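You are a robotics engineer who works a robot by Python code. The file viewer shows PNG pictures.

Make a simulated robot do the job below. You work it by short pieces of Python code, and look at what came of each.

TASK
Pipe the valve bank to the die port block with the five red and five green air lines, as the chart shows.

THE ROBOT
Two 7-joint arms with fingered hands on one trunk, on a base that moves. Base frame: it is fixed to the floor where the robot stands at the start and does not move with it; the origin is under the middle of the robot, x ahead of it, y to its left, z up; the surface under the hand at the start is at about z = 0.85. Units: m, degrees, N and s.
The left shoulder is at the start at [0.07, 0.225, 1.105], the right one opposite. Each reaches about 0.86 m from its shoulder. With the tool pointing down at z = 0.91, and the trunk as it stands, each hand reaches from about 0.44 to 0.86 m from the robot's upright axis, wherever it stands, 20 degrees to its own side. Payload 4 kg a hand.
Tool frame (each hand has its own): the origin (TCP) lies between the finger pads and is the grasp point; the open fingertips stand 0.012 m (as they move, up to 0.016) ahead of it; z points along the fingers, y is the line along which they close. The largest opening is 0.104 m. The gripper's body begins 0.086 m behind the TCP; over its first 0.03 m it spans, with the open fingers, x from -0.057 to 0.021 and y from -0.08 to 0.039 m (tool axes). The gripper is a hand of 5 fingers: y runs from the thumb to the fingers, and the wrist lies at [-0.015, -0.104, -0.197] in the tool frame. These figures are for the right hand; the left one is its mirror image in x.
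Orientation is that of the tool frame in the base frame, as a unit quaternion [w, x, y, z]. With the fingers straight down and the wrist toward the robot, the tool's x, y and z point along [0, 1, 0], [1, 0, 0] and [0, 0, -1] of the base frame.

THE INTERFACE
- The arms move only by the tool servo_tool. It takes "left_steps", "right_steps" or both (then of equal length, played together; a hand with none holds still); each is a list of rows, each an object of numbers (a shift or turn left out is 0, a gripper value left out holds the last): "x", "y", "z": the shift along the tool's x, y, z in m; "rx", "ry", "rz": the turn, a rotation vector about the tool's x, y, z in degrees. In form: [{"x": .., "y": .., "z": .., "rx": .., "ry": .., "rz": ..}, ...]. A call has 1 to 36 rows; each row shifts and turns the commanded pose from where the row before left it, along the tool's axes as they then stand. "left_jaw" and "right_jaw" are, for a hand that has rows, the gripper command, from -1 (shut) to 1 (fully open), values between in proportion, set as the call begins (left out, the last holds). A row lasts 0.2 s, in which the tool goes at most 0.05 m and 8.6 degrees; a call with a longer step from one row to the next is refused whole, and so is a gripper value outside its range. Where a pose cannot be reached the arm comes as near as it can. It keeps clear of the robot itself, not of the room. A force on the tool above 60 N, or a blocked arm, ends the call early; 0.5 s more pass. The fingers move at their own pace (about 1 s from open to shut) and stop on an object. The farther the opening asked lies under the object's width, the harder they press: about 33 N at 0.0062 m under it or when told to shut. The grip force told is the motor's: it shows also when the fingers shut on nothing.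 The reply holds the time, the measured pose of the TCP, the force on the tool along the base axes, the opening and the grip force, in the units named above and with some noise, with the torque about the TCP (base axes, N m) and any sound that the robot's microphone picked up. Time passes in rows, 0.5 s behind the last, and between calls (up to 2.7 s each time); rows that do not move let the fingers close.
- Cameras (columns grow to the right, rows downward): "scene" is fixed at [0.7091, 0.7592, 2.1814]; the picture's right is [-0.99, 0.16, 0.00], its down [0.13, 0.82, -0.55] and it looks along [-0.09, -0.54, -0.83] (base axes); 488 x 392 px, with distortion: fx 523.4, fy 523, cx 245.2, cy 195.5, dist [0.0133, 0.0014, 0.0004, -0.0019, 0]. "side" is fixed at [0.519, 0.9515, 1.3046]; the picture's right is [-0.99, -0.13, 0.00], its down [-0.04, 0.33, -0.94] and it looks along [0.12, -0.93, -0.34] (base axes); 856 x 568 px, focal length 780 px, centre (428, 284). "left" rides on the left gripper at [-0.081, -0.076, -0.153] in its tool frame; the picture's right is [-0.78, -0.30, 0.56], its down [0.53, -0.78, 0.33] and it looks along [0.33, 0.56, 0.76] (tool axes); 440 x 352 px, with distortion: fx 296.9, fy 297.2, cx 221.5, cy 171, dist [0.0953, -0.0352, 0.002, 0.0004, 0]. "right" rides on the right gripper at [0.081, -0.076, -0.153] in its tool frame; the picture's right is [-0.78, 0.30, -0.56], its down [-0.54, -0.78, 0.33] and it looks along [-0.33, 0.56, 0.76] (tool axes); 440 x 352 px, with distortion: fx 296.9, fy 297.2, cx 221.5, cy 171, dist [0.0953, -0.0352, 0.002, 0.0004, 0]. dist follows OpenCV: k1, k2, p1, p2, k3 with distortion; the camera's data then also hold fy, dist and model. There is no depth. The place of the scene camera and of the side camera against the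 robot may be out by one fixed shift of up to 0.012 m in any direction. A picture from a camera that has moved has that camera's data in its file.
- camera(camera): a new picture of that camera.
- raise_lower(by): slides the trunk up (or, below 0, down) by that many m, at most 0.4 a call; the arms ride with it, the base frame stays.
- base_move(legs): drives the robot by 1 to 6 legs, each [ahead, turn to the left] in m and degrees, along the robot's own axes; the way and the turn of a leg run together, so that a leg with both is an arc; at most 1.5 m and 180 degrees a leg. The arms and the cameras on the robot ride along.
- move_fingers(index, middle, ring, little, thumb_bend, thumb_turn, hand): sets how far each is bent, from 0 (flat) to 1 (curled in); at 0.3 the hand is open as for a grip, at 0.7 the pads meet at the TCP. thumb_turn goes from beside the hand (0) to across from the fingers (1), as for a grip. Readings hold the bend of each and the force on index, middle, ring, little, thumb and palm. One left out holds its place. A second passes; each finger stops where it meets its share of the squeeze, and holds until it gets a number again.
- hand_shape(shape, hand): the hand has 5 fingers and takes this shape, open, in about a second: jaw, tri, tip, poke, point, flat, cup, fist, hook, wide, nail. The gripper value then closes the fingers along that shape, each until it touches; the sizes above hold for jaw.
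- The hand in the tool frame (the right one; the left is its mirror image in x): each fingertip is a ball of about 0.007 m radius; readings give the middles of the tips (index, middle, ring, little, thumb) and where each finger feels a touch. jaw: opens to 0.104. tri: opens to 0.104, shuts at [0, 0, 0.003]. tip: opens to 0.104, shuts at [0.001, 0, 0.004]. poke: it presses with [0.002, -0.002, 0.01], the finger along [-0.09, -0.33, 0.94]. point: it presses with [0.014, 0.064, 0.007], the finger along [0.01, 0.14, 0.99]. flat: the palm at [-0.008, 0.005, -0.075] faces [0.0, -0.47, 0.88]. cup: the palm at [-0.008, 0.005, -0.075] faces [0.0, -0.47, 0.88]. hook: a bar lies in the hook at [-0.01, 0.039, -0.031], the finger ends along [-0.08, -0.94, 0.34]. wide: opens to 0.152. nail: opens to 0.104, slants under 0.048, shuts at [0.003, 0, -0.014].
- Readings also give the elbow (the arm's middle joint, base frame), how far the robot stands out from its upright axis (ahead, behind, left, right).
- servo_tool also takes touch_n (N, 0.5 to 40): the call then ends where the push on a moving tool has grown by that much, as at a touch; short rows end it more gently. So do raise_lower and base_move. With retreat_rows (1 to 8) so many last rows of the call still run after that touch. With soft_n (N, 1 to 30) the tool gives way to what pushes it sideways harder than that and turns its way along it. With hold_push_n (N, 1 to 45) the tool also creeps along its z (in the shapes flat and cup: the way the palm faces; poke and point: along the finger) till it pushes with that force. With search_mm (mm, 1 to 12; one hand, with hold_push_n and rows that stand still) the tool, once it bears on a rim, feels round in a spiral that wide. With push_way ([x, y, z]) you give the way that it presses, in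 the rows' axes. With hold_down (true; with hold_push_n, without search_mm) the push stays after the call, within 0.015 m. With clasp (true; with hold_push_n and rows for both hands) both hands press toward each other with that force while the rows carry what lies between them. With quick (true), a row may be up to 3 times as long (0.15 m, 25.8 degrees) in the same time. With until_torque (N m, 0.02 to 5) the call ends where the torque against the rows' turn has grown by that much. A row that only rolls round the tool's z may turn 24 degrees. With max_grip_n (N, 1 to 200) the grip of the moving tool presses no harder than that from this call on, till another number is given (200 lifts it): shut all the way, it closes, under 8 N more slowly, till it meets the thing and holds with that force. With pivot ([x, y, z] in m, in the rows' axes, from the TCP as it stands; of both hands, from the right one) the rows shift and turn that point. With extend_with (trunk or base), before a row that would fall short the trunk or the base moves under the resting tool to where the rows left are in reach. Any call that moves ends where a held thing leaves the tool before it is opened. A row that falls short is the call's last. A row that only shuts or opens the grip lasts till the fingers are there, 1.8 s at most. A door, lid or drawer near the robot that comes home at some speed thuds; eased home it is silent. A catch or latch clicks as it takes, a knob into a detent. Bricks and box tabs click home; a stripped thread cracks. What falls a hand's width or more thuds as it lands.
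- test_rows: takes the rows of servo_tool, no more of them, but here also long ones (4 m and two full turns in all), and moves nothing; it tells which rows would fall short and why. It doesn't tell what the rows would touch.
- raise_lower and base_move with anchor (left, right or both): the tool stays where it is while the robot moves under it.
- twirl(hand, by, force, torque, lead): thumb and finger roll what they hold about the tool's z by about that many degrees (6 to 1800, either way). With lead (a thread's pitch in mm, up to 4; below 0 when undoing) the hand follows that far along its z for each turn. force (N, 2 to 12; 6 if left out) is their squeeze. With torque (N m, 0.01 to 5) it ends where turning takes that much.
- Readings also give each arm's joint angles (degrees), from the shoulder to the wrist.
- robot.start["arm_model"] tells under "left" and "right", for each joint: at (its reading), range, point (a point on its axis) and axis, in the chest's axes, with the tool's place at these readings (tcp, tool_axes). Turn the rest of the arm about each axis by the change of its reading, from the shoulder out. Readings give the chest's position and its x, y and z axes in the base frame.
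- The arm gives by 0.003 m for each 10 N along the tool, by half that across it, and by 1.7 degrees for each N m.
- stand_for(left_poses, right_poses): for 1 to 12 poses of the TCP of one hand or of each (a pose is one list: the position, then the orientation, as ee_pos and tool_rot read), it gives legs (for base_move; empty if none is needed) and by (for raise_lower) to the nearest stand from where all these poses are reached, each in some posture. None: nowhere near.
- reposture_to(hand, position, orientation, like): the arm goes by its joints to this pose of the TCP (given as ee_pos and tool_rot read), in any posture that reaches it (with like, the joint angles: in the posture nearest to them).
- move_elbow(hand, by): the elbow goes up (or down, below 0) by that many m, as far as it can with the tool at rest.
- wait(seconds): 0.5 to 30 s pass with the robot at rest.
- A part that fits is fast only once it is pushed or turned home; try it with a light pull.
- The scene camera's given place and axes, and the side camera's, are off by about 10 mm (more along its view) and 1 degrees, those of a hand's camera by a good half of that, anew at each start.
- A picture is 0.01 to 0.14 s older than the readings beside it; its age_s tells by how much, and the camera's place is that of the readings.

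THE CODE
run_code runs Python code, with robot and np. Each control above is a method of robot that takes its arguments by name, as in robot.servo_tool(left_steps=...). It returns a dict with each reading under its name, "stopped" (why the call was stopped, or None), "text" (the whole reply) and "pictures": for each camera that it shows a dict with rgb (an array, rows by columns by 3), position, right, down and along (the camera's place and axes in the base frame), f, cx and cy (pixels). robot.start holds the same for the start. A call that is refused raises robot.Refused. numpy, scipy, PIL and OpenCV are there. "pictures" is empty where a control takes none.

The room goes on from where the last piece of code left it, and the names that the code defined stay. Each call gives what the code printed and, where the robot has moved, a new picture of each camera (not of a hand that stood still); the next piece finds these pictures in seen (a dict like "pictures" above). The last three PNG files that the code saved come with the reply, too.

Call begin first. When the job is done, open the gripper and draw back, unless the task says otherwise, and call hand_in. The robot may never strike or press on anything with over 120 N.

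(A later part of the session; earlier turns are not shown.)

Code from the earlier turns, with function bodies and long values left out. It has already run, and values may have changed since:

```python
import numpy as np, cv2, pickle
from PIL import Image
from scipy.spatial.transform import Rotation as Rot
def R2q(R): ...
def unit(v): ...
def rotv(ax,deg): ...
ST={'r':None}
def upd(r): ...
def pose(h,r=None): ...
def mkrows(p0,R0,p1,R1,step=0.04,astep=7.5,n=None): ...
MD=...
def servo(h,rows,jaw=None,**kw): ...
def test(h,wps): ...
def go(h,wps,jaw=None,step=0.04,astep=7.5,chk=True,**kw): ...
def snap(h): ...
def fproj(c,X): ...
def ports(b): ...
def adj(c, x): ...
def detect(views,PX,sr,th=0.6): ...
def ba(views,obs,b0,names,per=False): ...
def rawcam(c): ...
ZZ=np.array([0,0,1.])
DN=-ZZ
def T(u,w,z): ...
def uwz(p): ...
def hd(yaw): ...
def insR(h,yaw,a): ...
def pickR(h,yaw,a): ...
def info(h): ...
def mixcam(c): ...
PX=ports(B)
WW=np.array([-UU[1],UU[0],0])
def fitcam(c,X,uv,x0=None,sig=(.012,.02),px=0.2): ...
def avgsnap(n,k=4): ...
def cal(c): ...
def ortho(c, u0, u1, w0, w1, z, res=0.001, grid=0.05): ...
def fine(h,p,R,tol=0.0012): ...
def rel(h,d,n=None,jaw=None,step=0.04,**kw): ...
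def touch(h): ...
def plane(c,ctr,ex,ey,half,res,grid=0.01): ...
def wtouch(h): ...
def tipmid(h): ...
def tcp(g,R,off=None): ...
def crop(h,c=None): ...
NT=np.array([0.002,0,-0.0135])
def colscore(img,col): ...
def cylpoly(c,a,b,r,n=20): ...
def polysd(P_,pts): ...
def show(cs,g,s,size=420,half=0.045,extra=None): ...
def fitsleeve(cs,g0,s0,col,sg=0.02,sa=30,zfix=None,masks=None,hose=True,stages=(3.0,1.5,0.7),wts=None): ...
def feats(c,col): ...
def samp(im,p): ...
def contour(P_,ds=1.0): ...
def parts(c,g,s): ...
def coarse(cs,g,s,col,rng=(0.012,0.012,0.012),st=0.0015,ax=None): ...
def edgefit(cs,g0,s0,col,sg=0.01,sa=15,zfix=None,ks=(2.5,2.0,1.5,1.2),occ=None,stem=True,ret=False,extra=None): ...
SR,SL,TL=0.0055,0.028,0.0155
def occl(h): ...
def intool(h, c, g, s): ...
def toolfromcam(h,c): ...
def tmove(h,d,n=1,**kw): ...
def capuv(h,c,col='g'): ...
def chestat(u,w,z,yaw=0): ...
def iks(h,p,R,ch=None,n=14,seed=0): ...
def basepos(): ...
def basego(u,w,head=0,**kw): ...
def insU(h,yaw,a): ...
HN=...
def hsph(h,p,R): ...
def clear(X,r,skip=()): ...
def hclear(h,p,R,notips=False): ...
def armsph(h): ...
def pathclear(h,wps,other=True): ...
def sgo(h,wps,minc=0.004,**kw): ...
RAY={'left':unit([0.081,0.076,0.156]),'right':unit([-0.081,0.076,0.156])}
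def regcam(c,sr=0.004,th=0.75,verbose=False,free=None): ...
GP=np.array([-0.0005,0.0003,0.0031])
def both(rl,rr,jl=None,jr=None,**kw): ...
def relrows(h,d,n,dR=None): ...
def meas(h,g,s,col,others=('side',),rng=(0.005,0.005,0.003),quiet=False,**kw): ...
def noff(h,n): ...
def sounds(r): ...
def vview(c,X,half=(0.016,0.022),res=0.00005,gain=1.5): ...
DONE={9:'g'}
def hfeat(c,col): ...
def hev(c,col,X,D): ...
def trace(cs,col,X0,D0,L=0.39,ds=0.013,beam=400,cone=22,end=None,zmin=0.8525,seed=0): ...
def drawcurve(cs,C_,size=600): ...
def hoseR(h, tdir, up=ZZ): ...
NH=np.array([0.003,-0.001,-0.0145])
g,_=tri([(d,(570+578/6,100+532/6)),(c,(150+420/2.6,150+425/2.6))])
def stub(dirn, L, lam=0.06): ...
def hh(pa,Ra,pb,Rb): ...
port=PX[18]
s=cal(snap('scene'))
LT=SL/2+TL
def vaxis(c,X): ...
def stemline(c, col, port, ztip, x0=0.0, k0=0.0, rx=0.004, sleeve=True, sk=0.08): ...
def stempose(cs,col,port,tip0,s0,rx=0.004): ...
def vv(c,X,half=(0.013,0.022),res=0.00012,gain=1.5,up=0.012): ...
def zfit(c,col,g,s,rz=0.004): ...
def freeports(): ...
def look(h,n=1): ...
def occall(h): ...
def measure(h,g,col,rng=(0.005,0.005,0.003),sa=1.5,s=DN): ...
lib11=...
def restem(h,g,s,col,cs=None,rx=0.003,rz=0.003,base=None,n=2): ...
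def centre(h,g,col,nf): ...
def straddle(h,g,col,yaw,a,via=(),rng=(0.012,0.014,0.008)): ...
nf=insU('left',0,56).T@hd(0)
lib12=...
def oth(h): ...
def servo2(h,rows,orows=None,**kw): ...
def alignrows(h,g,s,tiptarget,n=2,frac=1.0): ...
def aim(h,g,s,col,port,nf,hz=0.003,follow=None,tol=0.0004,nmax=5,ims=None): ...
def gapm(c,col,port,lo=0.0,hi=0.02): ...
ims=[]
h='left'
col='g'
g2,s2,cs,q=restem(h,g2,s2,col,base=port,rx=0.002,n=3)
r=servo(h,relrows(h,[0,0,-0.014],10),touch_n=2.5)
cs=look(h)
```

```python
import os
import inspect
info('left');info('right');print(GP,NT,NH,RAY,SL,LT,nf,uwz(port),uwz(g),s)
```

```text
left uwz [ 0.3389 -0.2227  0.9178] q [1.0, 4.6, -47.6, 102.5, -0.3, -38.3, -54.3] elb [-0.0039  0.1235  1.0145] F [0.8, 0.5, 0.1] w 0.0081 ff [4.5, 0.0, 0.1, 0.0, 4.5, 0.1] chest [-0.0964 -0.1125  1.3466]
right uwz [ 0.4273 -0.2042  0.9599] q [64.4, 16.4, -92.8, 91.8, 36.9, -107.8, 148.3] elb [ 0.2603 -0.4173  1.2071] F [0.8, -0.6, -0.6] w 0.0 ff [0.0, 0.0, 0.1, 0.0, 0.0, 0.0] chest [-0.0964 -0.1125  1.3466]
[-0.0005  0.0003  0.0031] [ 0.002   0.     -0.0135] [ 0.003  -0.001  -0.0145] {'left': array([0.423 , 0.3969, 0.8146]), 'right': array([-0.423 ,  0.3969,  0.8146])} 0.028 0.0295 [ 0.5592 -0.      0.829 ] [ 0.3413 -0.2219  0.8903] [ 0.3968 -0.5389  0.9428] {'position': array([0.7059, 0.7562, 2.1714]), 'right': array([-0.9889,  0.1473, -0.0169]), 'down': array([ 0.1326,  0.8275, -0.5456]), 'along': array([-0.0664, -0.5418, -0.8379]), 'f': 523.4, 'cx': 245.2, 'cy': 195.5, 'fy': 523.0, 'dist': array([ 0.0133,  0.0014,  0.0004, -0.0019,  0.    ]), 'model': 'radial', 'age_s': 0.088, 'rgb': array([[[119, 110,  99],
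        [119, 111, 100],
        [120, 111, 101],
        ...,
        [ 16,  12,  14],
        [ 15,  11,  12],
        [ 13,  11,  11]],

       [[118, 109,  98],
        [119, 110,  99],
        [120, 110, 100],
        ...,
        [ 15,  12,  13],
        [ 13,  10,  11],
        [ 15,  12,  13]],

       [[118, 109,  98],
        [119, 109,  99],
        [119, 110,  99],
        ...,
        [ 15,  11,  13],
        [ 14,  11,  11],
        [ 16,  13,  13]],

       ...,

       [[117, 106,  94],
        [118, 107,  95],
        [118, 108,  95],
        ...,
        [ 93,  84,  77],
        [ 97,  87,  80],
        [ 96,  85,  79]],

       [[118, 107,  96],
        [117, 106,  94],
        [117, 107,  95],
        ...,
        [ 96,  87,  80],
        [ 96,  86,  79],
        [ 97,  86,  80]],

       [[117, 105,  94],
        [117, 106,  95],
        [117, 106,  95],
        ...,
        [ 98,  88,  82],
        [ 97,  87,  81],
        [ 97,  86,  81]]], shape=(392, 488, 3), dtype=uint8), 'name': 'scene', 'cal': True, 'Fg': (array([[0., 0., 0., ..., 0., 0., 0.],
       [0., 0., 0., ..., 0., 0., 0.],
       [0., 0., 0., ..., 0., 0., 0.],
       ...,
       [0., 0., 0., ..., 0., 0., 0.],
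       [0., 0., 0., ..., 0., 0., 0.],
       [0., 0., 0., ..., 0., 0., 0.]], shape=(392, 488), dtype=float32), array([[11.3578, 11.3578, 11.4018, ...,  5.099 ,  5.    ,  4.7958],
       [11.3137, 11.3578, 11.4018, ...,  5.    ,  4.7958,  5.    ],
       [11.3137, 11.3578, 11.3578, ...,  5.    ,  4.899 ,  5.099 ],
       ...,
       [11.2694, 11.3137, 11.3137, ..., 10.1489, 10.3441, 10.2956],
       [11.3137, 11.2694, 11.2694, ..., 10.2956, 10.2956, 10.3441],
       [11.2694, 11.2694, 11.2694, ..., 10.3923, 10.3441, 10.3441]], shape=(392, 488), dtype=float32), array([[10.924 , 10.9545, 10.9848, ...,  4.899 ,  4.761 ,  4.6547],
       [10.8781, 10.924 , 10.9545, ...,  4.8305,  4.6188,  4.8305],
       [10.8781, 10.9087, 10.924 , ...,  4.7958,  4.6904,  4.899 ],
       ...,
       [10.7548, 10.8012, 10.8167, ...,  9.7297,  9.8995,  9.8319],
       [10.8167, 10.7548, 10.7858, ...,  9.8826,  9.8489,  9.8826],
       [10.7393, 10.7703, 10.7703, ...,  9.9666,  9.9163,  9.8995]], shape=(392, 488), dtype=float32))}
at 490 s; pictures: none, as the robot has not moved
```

```python
import linecache
ks=[k for k in linecache.cache if str(k).startswith('code')];print(len(ks),ks[-5:])
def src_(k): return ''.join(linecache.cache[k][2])
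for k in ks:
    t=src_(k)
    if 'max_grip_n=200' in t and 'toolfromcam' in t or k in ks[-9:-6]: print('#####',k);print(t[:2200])
```

```text
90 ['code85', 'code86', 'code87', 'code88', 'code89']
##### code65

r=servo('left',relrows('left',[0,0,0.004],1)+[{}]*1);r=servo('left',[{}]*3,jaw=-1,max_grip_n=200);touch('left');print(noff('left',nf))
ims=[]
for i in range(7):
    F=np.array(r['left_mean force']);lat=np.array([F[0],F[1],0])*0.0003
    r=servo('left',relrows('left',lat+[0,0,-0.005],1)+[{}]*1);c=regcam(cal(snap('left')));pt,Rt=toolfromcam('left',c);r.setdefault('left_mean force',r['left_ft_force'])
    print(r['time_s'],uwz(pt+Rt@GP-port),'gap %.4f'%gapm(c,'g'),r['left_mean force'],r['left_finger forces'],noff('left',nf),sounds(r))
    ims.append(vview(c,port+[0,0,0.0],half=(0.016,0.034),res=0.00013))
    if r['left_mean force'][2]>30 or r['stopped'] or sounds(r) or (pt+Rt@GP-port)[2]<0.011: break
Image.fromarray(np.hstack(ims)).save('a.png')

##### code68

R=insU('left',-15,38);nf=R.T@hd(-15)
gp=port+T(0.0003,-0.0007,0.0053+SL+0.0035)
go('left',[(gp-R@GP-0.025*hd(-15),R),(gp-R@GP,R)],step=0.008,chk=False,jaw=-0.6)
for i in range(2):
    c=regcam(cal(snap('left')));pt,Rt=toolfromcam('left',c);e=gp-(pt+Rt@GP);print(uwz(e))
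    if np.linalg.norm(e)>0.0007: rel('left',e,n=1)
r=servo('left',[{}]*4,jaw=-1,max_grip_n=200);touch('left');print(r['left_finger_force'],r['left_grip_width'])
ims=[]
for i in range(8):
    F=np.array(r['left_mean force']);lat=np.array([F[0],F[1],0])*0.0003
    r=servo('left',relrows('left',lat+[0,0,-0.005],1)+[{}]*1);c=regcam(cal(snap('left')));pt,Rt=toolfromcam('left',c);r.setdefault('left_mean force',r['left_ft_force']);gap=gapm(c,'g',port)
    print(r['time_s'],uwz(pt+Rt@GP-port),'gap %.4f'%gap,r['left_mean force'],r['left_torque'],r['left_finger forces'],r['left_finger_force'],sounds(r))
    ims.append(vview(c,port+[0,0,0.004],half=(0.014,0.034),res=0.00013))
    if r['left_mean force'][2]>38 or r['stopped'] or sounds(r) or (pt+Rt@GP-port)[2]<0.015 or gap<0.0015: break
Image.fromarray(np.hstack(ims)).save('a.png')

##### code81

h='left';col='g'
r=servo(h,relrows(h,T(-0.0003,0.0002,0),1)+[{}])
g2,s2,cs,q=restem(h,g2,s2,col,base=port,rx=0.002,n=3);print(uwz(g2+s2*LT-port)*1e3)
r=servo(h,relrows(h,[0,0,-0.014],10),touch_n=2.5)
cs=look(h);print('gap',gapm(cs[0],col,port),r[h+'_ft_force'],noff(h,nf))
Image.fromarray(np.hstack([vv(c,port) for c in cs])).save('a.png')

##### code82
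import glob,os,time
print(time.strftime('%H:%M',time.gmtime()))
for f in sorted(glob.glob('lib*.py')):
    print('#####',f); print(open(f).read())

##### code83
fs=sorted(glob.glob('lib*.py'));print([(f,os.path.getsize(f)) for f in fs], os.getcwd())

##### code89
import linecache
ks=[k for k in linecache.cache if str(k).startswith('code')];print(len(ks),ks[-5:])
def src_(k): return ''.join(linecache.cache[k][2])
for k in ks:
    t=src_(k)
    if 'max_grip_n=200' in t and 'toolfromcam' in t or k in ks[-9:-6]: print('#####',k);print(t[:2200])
at 490 s; pictures: none, as the robot has not moved
```

```python
h='left';col='g'
r=servo(h,[{}]*2,jaw=-1,max_grip_n=13);touch(h)
ims=[]
for i in range(4):
    F=np.array(r.get(h+'_mean force',r[h+'_ft_force']));lat=np.array([F[0],F[1],0])*0.0002
    r=servo(h,relrows(h,lat+[0,0,-0.0035],1)+[{}]*2);c=regcam(cal(snap(h)),free=freeports());gap=gapm(c,col,port,0,0.014)
    print(r['time_s'],'gap %.4f'%gap,r[h+'_mean force'],r[h+'_finger forces'],noff(h,nf),sounds(r));ims.append(vv(c,port))
    if r[h+'_mean force'][2]>6.5 or gap<0.007 or sounds(r): break
Image.fromarray(np.hstack(ims)).save('a.png')
```

```text
tips [-0.0004, 0.0093, 0.004] [-0.0004, -0.0122, 0.0027] touch [[-0.0008, 0.0056, 0.0038], None, None, None, [0.0007, -0.0071, 0.0027]] ff [11.7, 0.1, 0.1, 0.1, 11.8, 0.0] F [0.7, -0.29, -0.4] Tq [0.02, 0.02, -0.02]
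491.1 gap 0.0099 [0.66, -0.75, 3.5] [12.2, 0.0, 0.0, 0.0, 12.2, 0.0] -0.0001 []
491.8 gap 0.0086 [0.84, 0.43, 4.75] [12.0, 0.0, 0.0, 0.1, 12.9, 0.0] 0.0005 []
492.7 gap 0.0070 [1.8, 0.37, 7.07] [11.5, 0.0, 0.0, 0.0, 12.6, 0.1] 0.0005 []
at 493 s; pictures: scene, left, side, a.png
```

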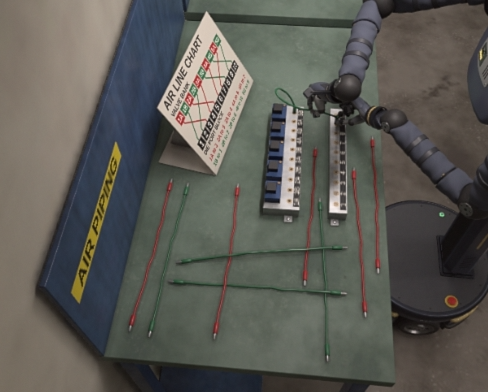

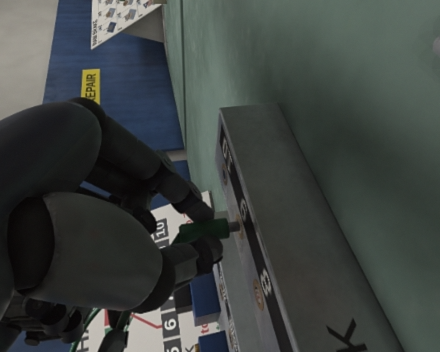

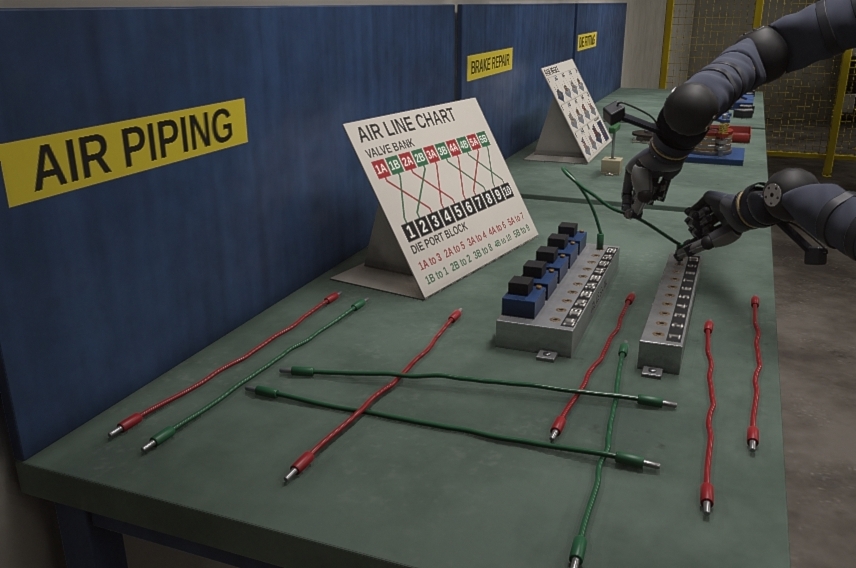

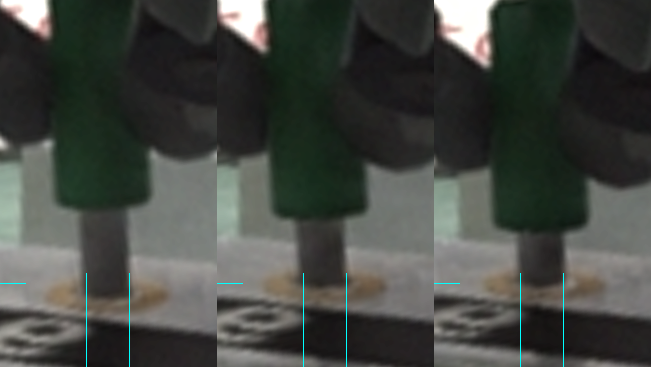

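```python
lib13=r'''
def mf(h):
    r=ST['r'];return np.array(r.get(h+'_mean force',r[h+'_ft_force']),float)
def campose(h):
    c=regcam(cal(snap(h)),free=freeports());pt,Rt=toolfromcam(h,c);return c,pt,Rt
def seat(h,port,col,yaw,a,gap,ims,Fmax=30,opened=False):
    R=insU(h,yaw,a);nf=R.T@hd(yaw)
    if not opened:
        servo(h,relrows(h,[0,0,min(0.004,max(0,mf(h)[2])*0.0004)],1));servo(h,[{}]*2,jaw=-0.6,max_grip_n=200)
    gp=port+[0,0,gap+SL+0.0035]
    go(h,[(gp-R@GP,R)],step=0.008,astep=5,chk=False)
    for i in range(3):
        c,pt,Rt=campose(h);e=gp-(pt+Rt@GP)
        if np.linalg.norm(e[:2])<0.0008 and abs(e[2])<0.0012 or i==2: break
        servo(h,relrows(h,e*0.8,1))
    print('  shoulder err',uwz(e)*1e3)
    r=servo(h,[{}]*4,jaw=-1,max_grip_n=200);print('  shut',r[h+'_finger forces'],r[h+'_grip_width'],mf(h));ok=False
    for i in range(8):
        F=mf(h);lat=np.array([F[0],F[1],0])*0.0003
        r=servo(h,relrows(h,lat+[0,0,-0.005 if F[2]<10 else -0.0035],1)+[{}]);c,pt,Rt=campose(h);gap=gapm(c,col,port,0,0.012)
        print('  ',r['time_s'],np.round(uwz(pt+Rt@GP-port)*1e3,1),'gap %.4f'%gap,mf(h),r[h+'_finger forces'],sounds(r))
        ims.append(vv(c,port,half=(0.013,0.03),up=0.018,res=0.00016))
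        if any('snap' in x for x in sounds(r)): ok=True;break
        if mf(h)[2]>Fmax or r['stopped'] or (pt+Rt@GP-port)[2]<0.016: break
    return ok,gap
def letgo(h,yaw,back=0.04):
    servo(h,relrows(h,[0,0,0.008],2));servo(h,[{}]*2,jaw=-0.55,max_grip_n=200);servo(h,relrows(h,-back*hd(yaw)+[0,0,0.004],3))
def hs(ims):
    H=max(i.shape[0] for i in ims);return np.hstack([np.pad(i,((0,H-i.shape[0]),(0,4),(0,0))) for i in ims])
def out(ims,name='a.png'): Image.fromarray(hs(ims)).save(name)
'''
open('lib13.py','w').write(lib13);exec(lib13)
for a in (38,45,50,56):
    R=insU('left',0,a);print(a,hclear('left',port+[0,0,0.025]-R@GP,R,True),hh(port+[0,0,0.038]-R@GP,R,*pose('right')))
```

```text
38 (0.0366, 'die', 'ipip') (0.015, 'lpip', 'lpip')
45 (0.0341, 'die', 'ipip') (0.022, 'lpip', 'lpip')
50 (0.0322, 'die', 'ipip') (0.028, 'lpip', 'lpip')
56 (0.0297, 'die', 'ipip') (0.034, 'lpip', 'lpip')
at 493 s; pictures: none, as the robot has not moved
```

```python
ims=[];ok,gap=seat('left',port,'g',0,45,0.007,ims);print(ok,gap);out(ims)
```

```text
shoulder err [-0.2993  0.6311 -0.1188]
  shut [4.5, 0.0, 0.0, 0.1, 0.0, 0.0] 0.0 [-0.63 -0.59  1.64]
   500.6 [-0.8 -1.8 39.2] gap 0.0076 [-1.8 -2.1  8.9] [7.4, 0.1, 0.0, 0.0, 4.4, 0.1] []
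   501.4 [-1.3 -3.4 37. ] gap 0.0063 [-0.9 -0.1 13.1] [8.3, 0.0, 0.0, 0.0, 5.6, 0.1] []
   501.9 [-1.5 -3.9 35.5] gap 0.0056 [-1.9 -1.  14.9] [10.1, 0.0, 0.0, 0.0, 5.9, 0.0] []
   502.9 [-3.9 -4.2 31.4] gap 0.0049 [-4.5  0.2 14.8] [6.2, 0.0, 0.0, 0.0, 10.7, 0.1] []
   503.8 [-6.1 -4.6 27.8] gap 0.0048 [-6.6  1.7 15.7] [13.2, 0.0, 0.1, 0.0, 19.1, 0.0] []
   504.7 [-7.7 -4.4 26.4] gap 0.0046 [-5.3  1.8 17.3] [18.2, 0.0, 0.0, 0.0, 27.3, 0.0] []
   505.6 [-6.   3.9 21.5] gap 0.0035 [ 0.  14.7 19.1] [0.0, 0.1, 0.0, 0.0, 24.1, 0.0] []
   507.2 [-5.7  8.  20.1] gap 0.0034 [ 3.4 14.3 21.5] [0.0, 0.0, 0.0, 0.0, 26.9, 0.0] []
False 0.0034321942720910836
at 507 s; pictures: scene, left, side, a.png
```

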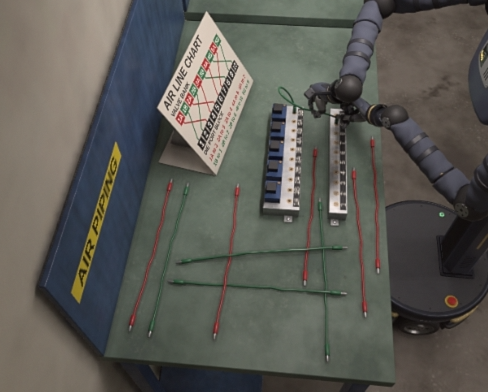

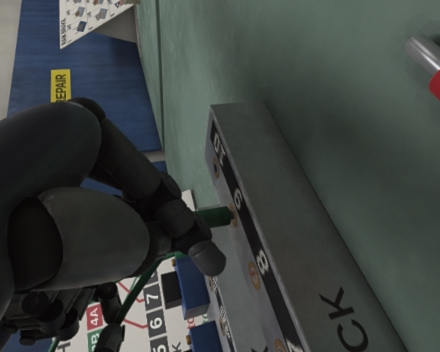

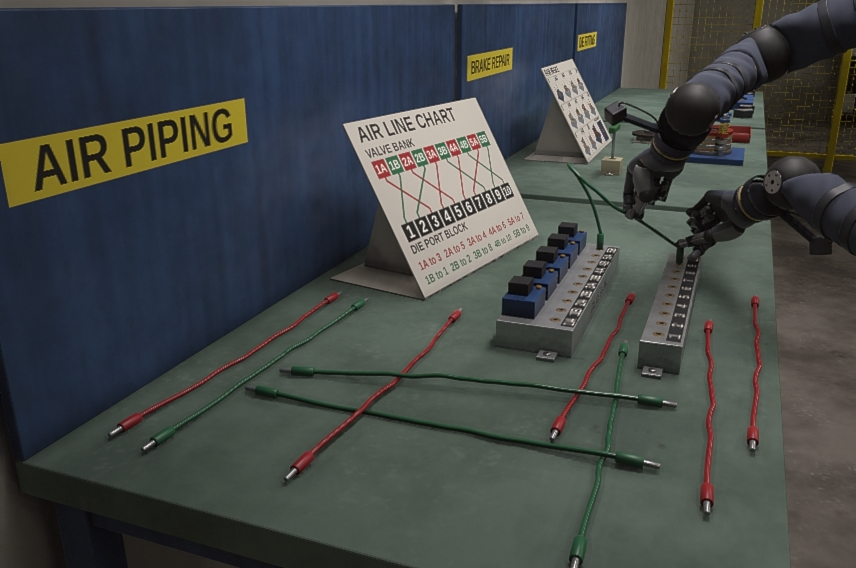

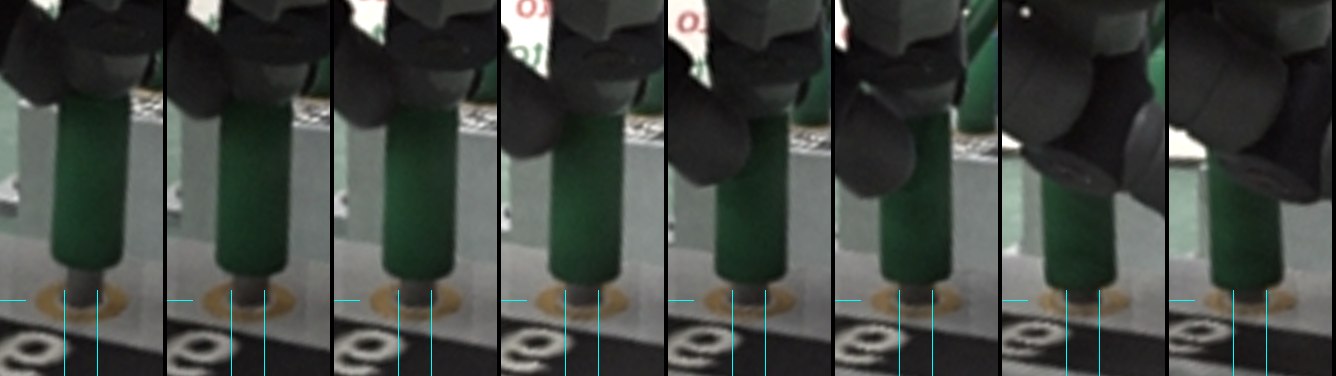

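```python
h='left'
r=servo(h,relrows(h,T(0,0.002,0.007),2),jaw=-0.5);print(mf(h),sounds(r))
r=servo(h,relrows(h,T(-0.005,-0.008,0.010),2)+[{}]*2);print(mf(h),r['left_finger forces'],sounds(r))
c,pt,Rt=campose(h);print(uwz(pt+Rt@GP-port),gapm(c,'g',port,0,0.012))
d=cal(avgsnap('side',3))
out([vv(c,port,half=(0.02,0.04),up=0.028,res=0.00014),vv(d,port,half=(0.03,0.04),up=0.028,res=0.00014)])
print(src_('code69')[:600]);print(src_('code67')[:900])
```

```text
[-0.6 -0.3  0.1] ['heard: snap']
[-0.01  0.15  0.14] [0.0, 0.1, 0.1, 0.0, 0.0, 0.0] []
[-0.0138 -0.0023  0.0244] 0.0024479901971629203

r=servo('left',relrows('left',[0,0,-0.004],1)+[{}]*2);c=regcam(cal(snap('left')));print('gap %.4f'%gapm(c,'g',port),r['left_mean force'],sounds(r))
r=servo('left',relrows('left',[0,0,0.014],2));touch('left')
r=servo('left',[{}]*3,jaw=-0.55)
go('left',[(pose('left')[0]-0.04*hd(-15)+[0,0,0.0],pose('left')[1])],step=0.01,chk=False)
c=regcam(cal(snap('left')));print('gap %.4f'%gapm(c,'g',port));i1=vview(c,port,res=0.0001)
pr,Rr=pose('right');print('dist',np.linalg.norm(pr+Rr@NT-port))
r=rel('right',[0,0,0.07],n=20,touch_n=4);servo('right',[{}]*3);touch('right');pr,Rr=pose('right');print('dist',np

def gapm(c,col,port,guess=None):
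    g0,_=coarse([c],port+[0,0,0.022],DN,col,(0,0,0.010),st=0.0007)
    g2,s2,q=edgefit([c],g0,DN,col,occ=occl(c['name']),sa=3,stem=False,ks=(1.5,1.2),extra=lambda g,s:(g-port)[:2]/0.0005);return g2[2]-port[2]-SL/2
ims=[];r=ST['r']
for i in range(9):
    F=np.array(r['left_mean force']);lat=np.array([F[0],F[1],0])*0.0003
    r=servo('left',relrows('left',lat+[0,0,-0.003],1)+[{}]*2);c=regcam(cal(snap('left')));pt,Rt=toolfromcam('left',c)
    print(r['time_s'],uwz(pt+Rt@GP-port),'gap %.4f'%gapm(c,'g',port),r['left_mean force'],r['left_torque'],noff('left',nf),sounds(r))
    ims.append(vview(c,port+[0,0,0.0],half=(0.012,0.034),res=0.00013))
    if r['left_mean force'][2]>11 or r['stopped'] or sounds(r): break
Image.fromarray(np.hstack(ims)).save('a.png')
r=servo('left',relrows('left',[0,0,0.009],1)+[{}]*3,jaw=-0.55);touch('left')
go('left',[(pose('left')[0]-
at 509 s; pictures: scene, left, side, a.png
```

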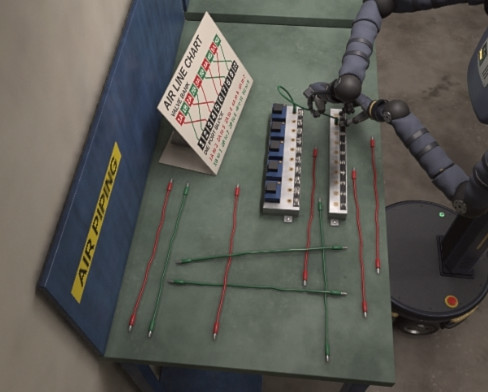

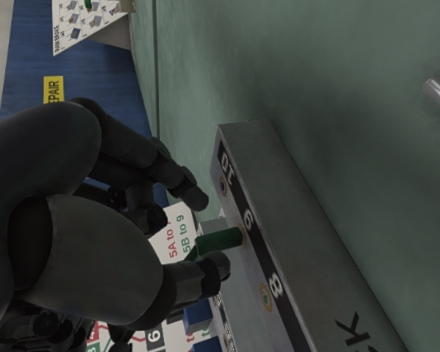

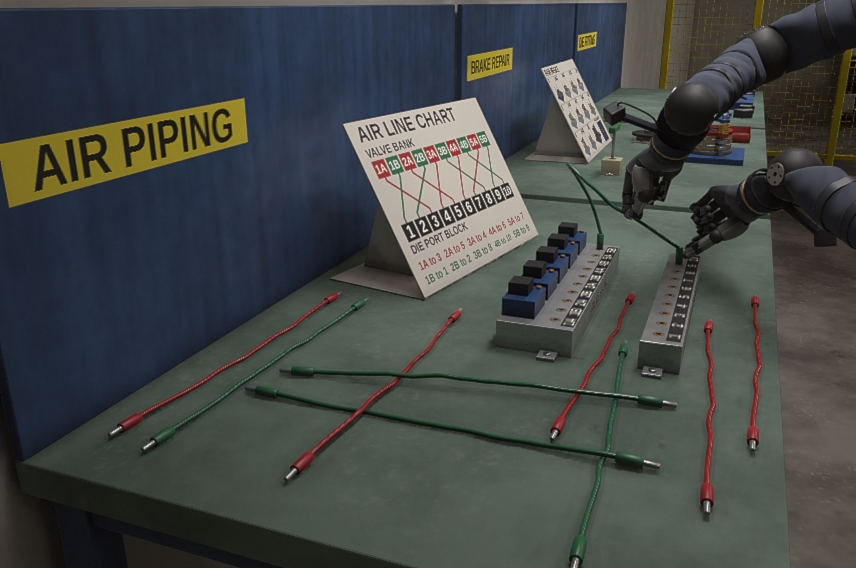

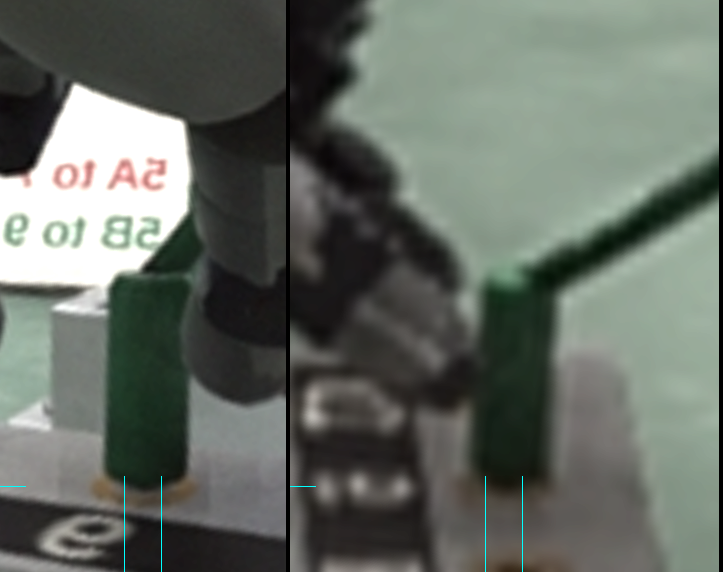

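```python
DONE[18]='g'
rel('left',T(-0.03,0.01,0.01),n=3)
PARK=(T(0.42,0.08,1.08),insU('left',0,40))
sgo('left',[(T(0.31,-0.10,1.0),insU('left',0,45)),PARK],step=0.03)
pr,Rr=pose('right');top=port+[0,0,0.029];X=pr+Rr@NH;print(uwz(X-top),np.linalg.norm(X-top))
Rn=rotv(WW,-40)@Rr;Xn=top+T(0.03,0,0.085)
print(pathclear('right',[(tcp(Xn,Rn,NH),Rn)]),test('right',[(tcp(Xn,Rn,NH),Rn)]),uwz(-Rn[:,0]),uwz(-Rr[:,0]))
```

```text
[0.0851 0.0194 0.0541] 0.10264733929999771
(0.0875, 'vb', 'mpip') right hand would fall short: row 3 (row 3: joint 6, 7 at its end (1 is at the shoulder); short by 0.021 m and 14.0 degrees; another posture of the arm reaches the last pose; with extend_with the robot looks for a place from which the rows are in reach)
right fingertips at the last pose, as now bent (base frame): [[0.309, -0.311, 1.007], [0.267, -0.3, 1.026], [0.251, -0.301, 1.017], [0.238, -0.301, 1.012], [0.307, -0.295, 1.003]] [-0.5938 -0.3391 -0.7297] [-0.9239 -0.3391 -0.1773]
at 513 s; pictures: scene, left, side
```

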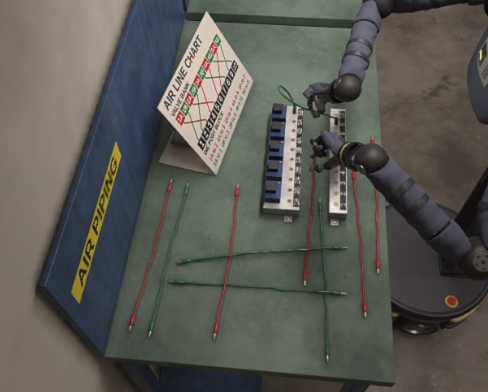

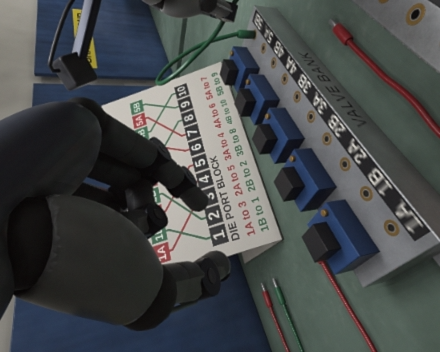

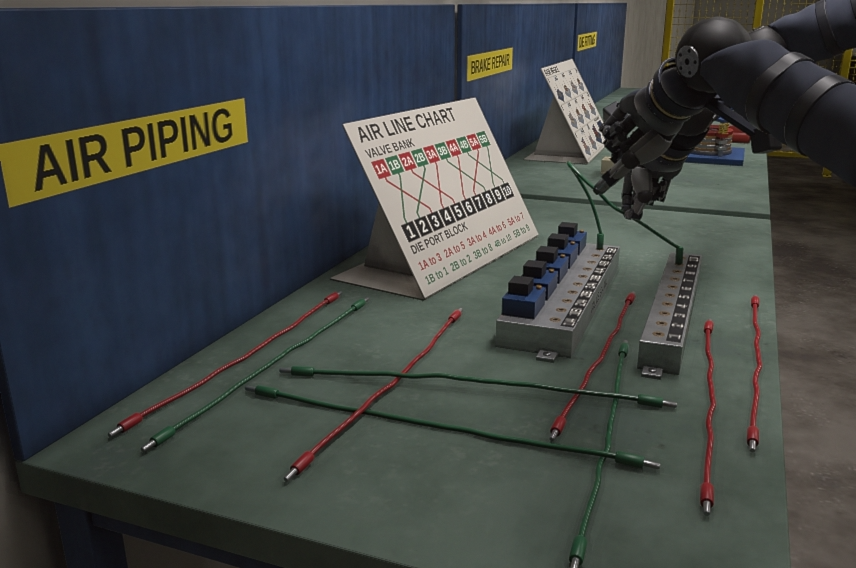

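```python
pr,Rr=pose('right');Xn=top+T(0.035,0,0.08)
go('right',[(tcp(Xn,Rr,NH),Rr)],step=0.015)
r=rel('right',[0,0,0.04],n=14,touch_n=5);r=servo('right',[{}]*3);pr,Rr=pose('right');print(mf('right'),uwz(pr+Rr@NH-top),sounds(r))
d=cal(avgsnap('side',2));out([vv(d,port,half=(0.05,0.07),up=0.055,res=0.0003)])
r=rel('right',[0,0,-0.02],n=2);print(mf('right'))
```

```text
STOPPED: stopped in row 8 (right hand): the force on the tool changed by as much as was asked; the commanded pose now lies on the row's line, as far along as the tool got
[-1.13  0.24 -2.76] [ 0.0349 -0.0011  0.0956] []
[ 0.5 -0.5  3.5]
at 518 s; pictures: scene, right, side, a.png
```

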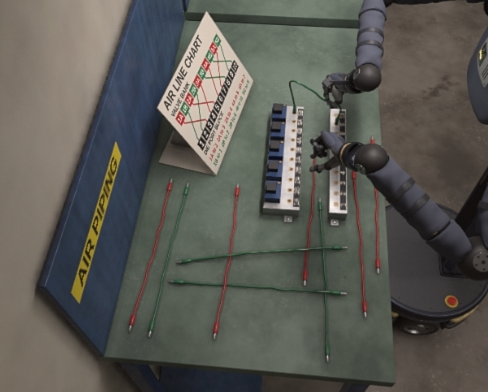

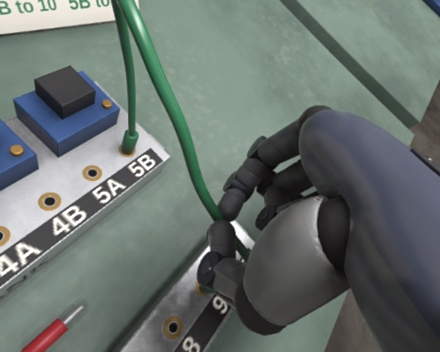

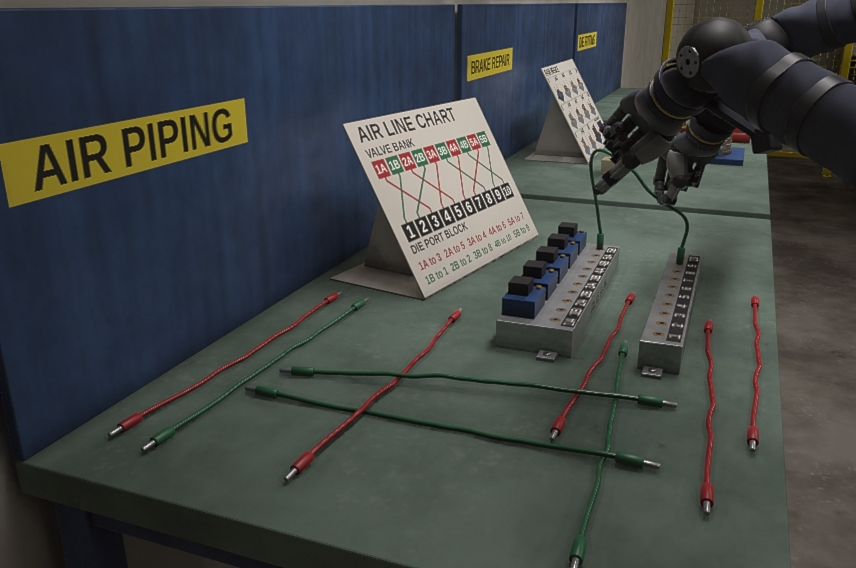

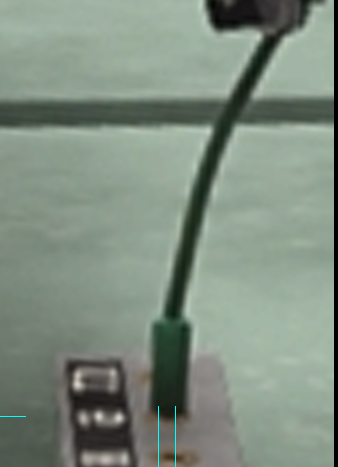

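```python
r=rel('right',T(0.01,-0.02,0.005),n=2)
r=servo('right',[{}]*4,jaw=0.2,max_grip_n=200);ims=[snap('right')['rgb']]
r=rel('right',T(0,0.0,0.13),step=0.02);upd(robot.wait(seconds=3));print(mf('right'));info('right')
sc=cal(avgsnap('scene'));out([ortho(sc,0.2,0.7,-0.5,0.0,0.89,res=0.0008)])
```

```text
[ 0.02 -0.06 -0.04]
right uwz [ 0.3854 -0.2434  1.1181] q [90.4, 26.1, -96.6, 114.9, 64.5, -115.1, 157.5] elb [ 0.2755 -0.4707  1.3445] F [0.3, 0.6, -0.2] w 0.0629 ff [0.1, 0.0, 0.1, 0.0, 0.1, 0.1] chest [-0.0967 -0.1107  1.3429]
at 525 s; pictures: scene, right, side, a.png
```

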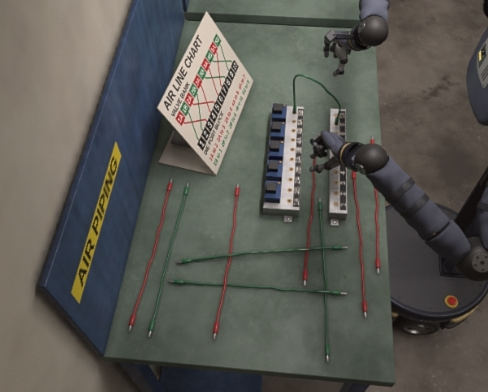

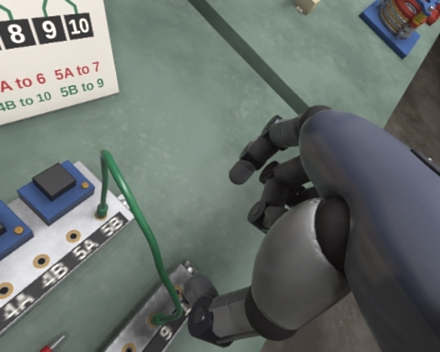

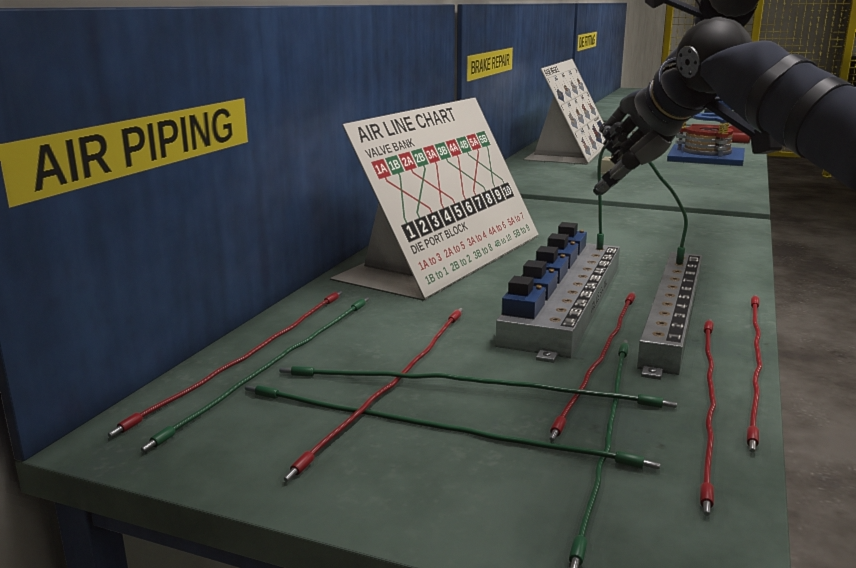

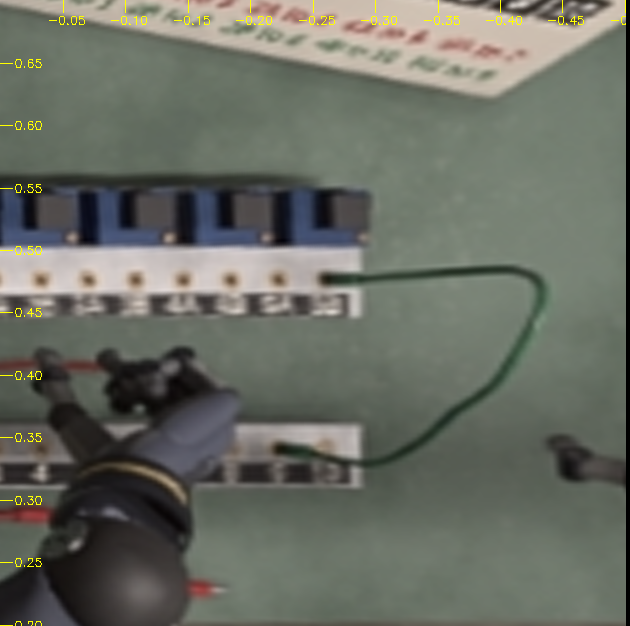

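```python
lib14=r'''
ARCH={}
def dense(C_,k=4):
    t=np.arange(len(C_));tt=np.linspace(0,len(C_)-1,k*(len(C_)-1)+1);return np.stack([np.interp(tt,t,C_[:,i]) for i in range(3)],1)
def archpts():
    o=[dense(C_) for C_ in ARCH.values()]+[PX[k]+np.arange(0,0.03,0.004)[:,None]*ZZ for k in DONE]
    return np.vstack(o)
def aclear(h,p,R):
    X,r=hsph(h,p,R);A=archpts();D=np.linalg.norm(X[:,None]-A[None],axis=2)-r[:,None]-0.003;i,j=np.unravel_index(D.argmin(),D.shape);return round(float(D.min()),3),HN[i],np.round(uwz(A[j]),3)
def apath(h,wps):
    p0,R0=pose(h);best=(9,)
    for p,R in wps:
        rv=Rot.from_matrix(R0.T@R).as_rotvec()
        for t in np.linspace(0.1,1,10):
            b=aclear(h,p0+(p-p0)*t,R0@Rot.from_rotvec(rv*t).as_matrix())
            if b[0]<best[0]: best=b
        p0,R0=p,R
    return best
def tracearch(i,j,col,cs):
    Cv,sc_=trace(cs,col,PX[i]+[0,0,0.029],ZZ,L=0.405,end=PX[j]+[0,0,0.029]);ARCH[i]=Cv;return Cv,sc_
'''
open('lib14.py','w').write(lib14);exec(lib14)
cs=[cal(avgsnap('scene')),cal(avgsnap('side',2)),cal(snap('right')),cal(snap('left'))]
Cv,sc_=tracearch(9,18,'g',cs);print(sc_);print(np.round(uwz(Cv[::2]),3))
Image.fromarray(drawcurve(cs,Cv,400)).save('a.png')
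out([ortho(cs[0],0.17,0.92,-0.25,0.56,0.853,res=0.0009)],'b.png')
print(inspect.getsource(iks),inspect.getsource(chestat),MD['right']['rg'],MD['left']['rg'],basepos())
```

```text
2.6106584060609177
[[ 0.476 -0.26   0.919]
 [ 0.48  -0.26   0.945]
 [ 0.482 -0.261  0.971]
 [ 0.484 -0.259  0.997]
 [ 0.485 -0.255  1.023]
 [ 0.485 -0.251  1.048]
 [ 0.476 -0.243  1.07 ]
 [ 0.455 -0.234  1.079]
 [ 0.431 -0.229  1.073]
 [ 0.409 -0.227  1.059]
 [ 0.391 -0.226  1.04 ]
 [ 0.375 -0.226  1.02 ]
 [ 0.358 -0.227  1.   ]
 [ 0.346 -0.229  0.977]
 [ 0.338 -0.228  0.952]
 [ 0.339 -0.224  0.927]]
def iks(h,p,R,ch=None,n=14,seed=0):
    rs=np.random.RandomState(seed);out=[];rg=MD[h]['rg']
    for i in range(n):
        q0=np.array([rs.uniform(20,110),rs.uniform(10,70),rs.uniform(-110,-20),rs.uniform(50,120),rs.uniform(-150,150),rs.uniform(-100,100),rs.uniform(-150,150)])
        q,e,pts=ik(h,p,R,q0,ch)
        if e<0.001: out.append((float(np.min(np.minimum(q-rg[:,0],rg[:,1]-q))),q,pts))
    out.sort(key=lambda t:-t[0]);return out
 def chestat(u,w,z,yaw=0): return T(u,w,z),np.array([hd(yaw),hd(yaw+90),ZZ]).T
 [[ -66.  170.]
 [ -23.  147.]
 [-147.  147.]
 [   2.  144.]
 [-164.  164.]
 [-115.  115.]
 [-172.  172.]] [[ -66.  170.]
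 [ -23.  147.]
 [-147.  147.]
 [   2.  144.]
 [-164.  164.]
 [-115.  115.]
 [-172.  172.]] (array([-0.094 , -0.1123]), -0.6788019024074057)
at 525 s; pictures: a.png, b.png
```

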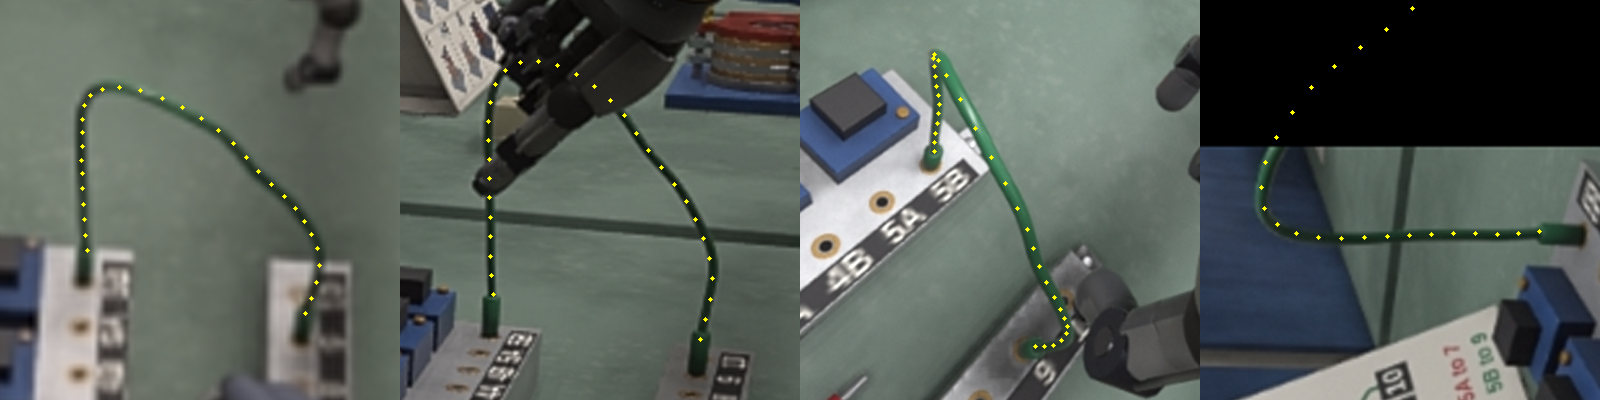

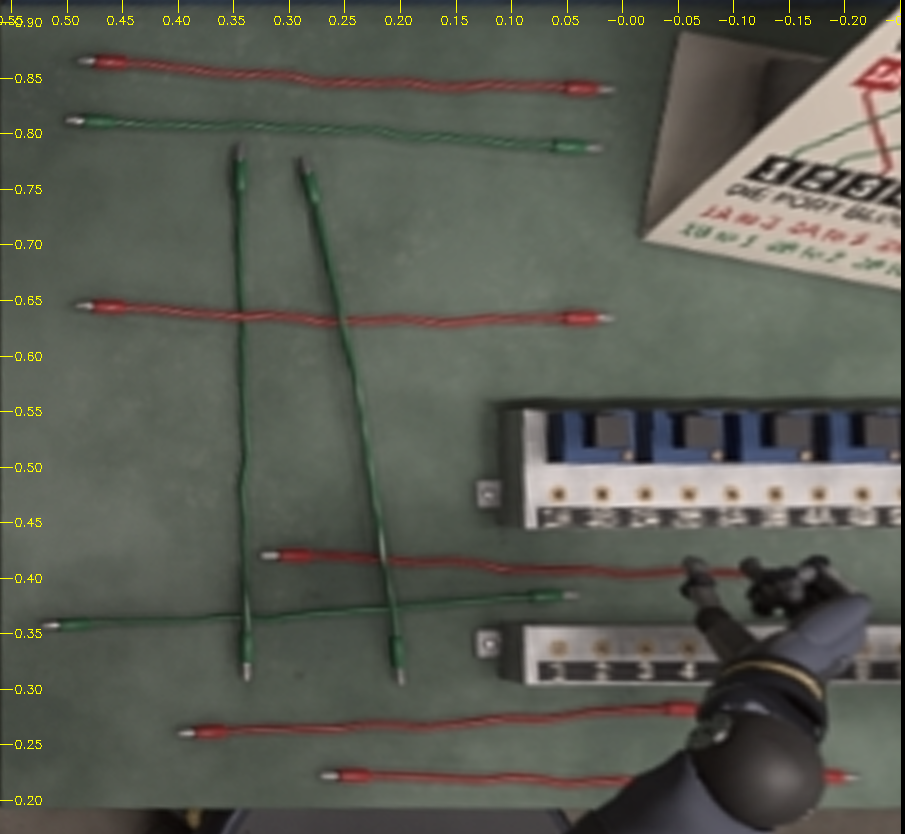

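```python
port=PX[8]
for yaw in(-15,-25,-35):
  for a in(45,53,58):
    R=insU('left',yaw,a)
    print(yaw,a,[ (aclear('left',port+[0,0,z]-R@GP,R)[:2]) for z in(0.022,0.055)],hclear('left',port+[0,0,0.02]-R@GP,R,True))
for tau in(0,25,40): print(tau,uwz(stub(hd(0)*np.cos(np.radians(tau))+DN*np.sin(np.radians(tau)),0.2,0.11)),uwz(stub(hd(0)*np.cos(np.radians(tau))-DN*np.sin(np.radians(tau)),0.2,0.11)))
ch=chestat(-0.096,-0.11,1.345)
Ra=insU('left',-20,53);pa=port+[0,0,0.055]-Ra@GP
for ey in(-90,-110,-130,-150):
  for tau in(25,):
    R=pickR('right',ey,90+tau);X=port+[0,0,0.07]-stub(-R[:,0],0.2,0.11);p=tcp(X,R,NH);o=iks('right',p,R,ch)
    print(ey,tau,uwz(X),uwz(X+stub(R[:,0],0.2,0.11)),hh(pa,Ra,p,R),hclear('right',p,R),[(round(t[0]),np.round(t[1])) for t in o[:1]])
R=pickR('right',-90,90);p=tcp(T(0.219,0.03,0.854),R)
for bu,bw in((-0.096,-0.11),(-0.2,-0.11),(-0.2,0.05),(-0.25,0.1)):
    o=iks('right',p,R,chestat(bu,bw,1.345));print(bu,bw,[(round(t[0]),np.round(t[1])) for t in o[:2]])
print(robot.stand_for(right_poses=[list(p)+R2q(R)])['text'])
```

```text
-15 45 [(0.003, 'rpip'), (0.003, 'lpip')] (0.0291, 'vb', 'ipip')
-15 53 [(0.009, 'rpip'), (0.003, 'palm2')] (0.0249, 'die', 'cam')
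-15 58 [(0.012, 'rpip'), (0.003, 'palm2')] (0.0089, 'die', 'cam')
-25 45 [(0.007, 'lpip'), (0.006, 'lpip')] (0.0292, 'vb', 'ipip')
-25 53 [(0.014, 'rpip'), (0.013, 'palm2')] (0.0249, 'die', 'cam')
-25 58 [(0.016, 'itip'), (0.015, 'palm2')] (0.0089, 'die', 'cam')
-35 45 [(0.01, 'lpip'), (0.01, 'lpip')] (0.0296, 'vb', 'ipip')
-35 53 [(0.018, 'itip'), (0.019, 'lpip')] (0.0268, 'vb', 'ipip')
-35 58 [(0.018, 'itip'), (0.019, 'itip')] (0.0117, 'die', 'cam')
0 [ 0.1418  0.     -0.1274] [ 0.1418  0.     -0.1274]
25 [ 0.1088  0.     -0.1617] [ 0.1659  0.     -0.0829]
40 [ 0.0859 -0.     -0.1772] [ 0.1749  0.     -0.0512]
-90 25 [ 0.4761 -0.113   1.1221] [0.4761 0.0529 1.0392] (0.043, 'palm4', 'ttip') (0.1613, 'sol', 'itip') [(40, array([ 64.,  30., -69., 104.,  42., -68.,  80.]))]
-110 25 [ 0.5133 -0.1196  1.1221] [0.5701 0.0363 1.0392] (0.073, 'palm4', 'tip_') (0.159, 'sol', 'itip') [(37, array([ 67.,  24., -72.,  99.,  33., -78.,  99.]))]
-130 25 [ 0.5461 -0.1385  1.1221] [ 0.6527 -0.0114  1.0392] (0.104, 'palm4', 'tmcp') (0.1584, 'sol', 'ttip') [(33, array([  99.,   16., -114.,   91.,   52.,  -69.,  137.]))]
-150 25 [ 0.5704 -0.1674  1.1221] [ 0.7141 -0.0845  1.0392] (0.113, 'palm2', 'ldip') (0.1595, 'sol', 'ttip') [(33, array([  98.,   11., -114.,   81., -122.,   79.,  -34.]))]
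-0.096 -0.11 [(20, array([ 19.,  -3., -84.,  89., -18., -90.,  84.])), (18, array([  39.,   -5., -105.,   89.,    3.,  -93.,  105.]))]
-0.2 -0.11 [(19, array([ 36.,  -4., -87.,  77.,  -1., -82.,  88.])), (18, array([ 46.,  -5., -99.,  77.,  10., -81.,  98.]))]
-0.2 0.05 [(37, array([ 22.,  20., -70., 102.,  -8., -78.,  72.])), (37, array([ 27.,  22., -76., 102.,  -5., -78.,  78.]))]
-0.25 0.1 [(45, array([ 39.,  29., -84.,  99.,   5., -70.,  83.])), (45, array([ 21.,  24., -59.,  99.,  -3., -70.,  63.]))]
legs: []
by: 0.0
at 525 s; pictures: scene, side
```

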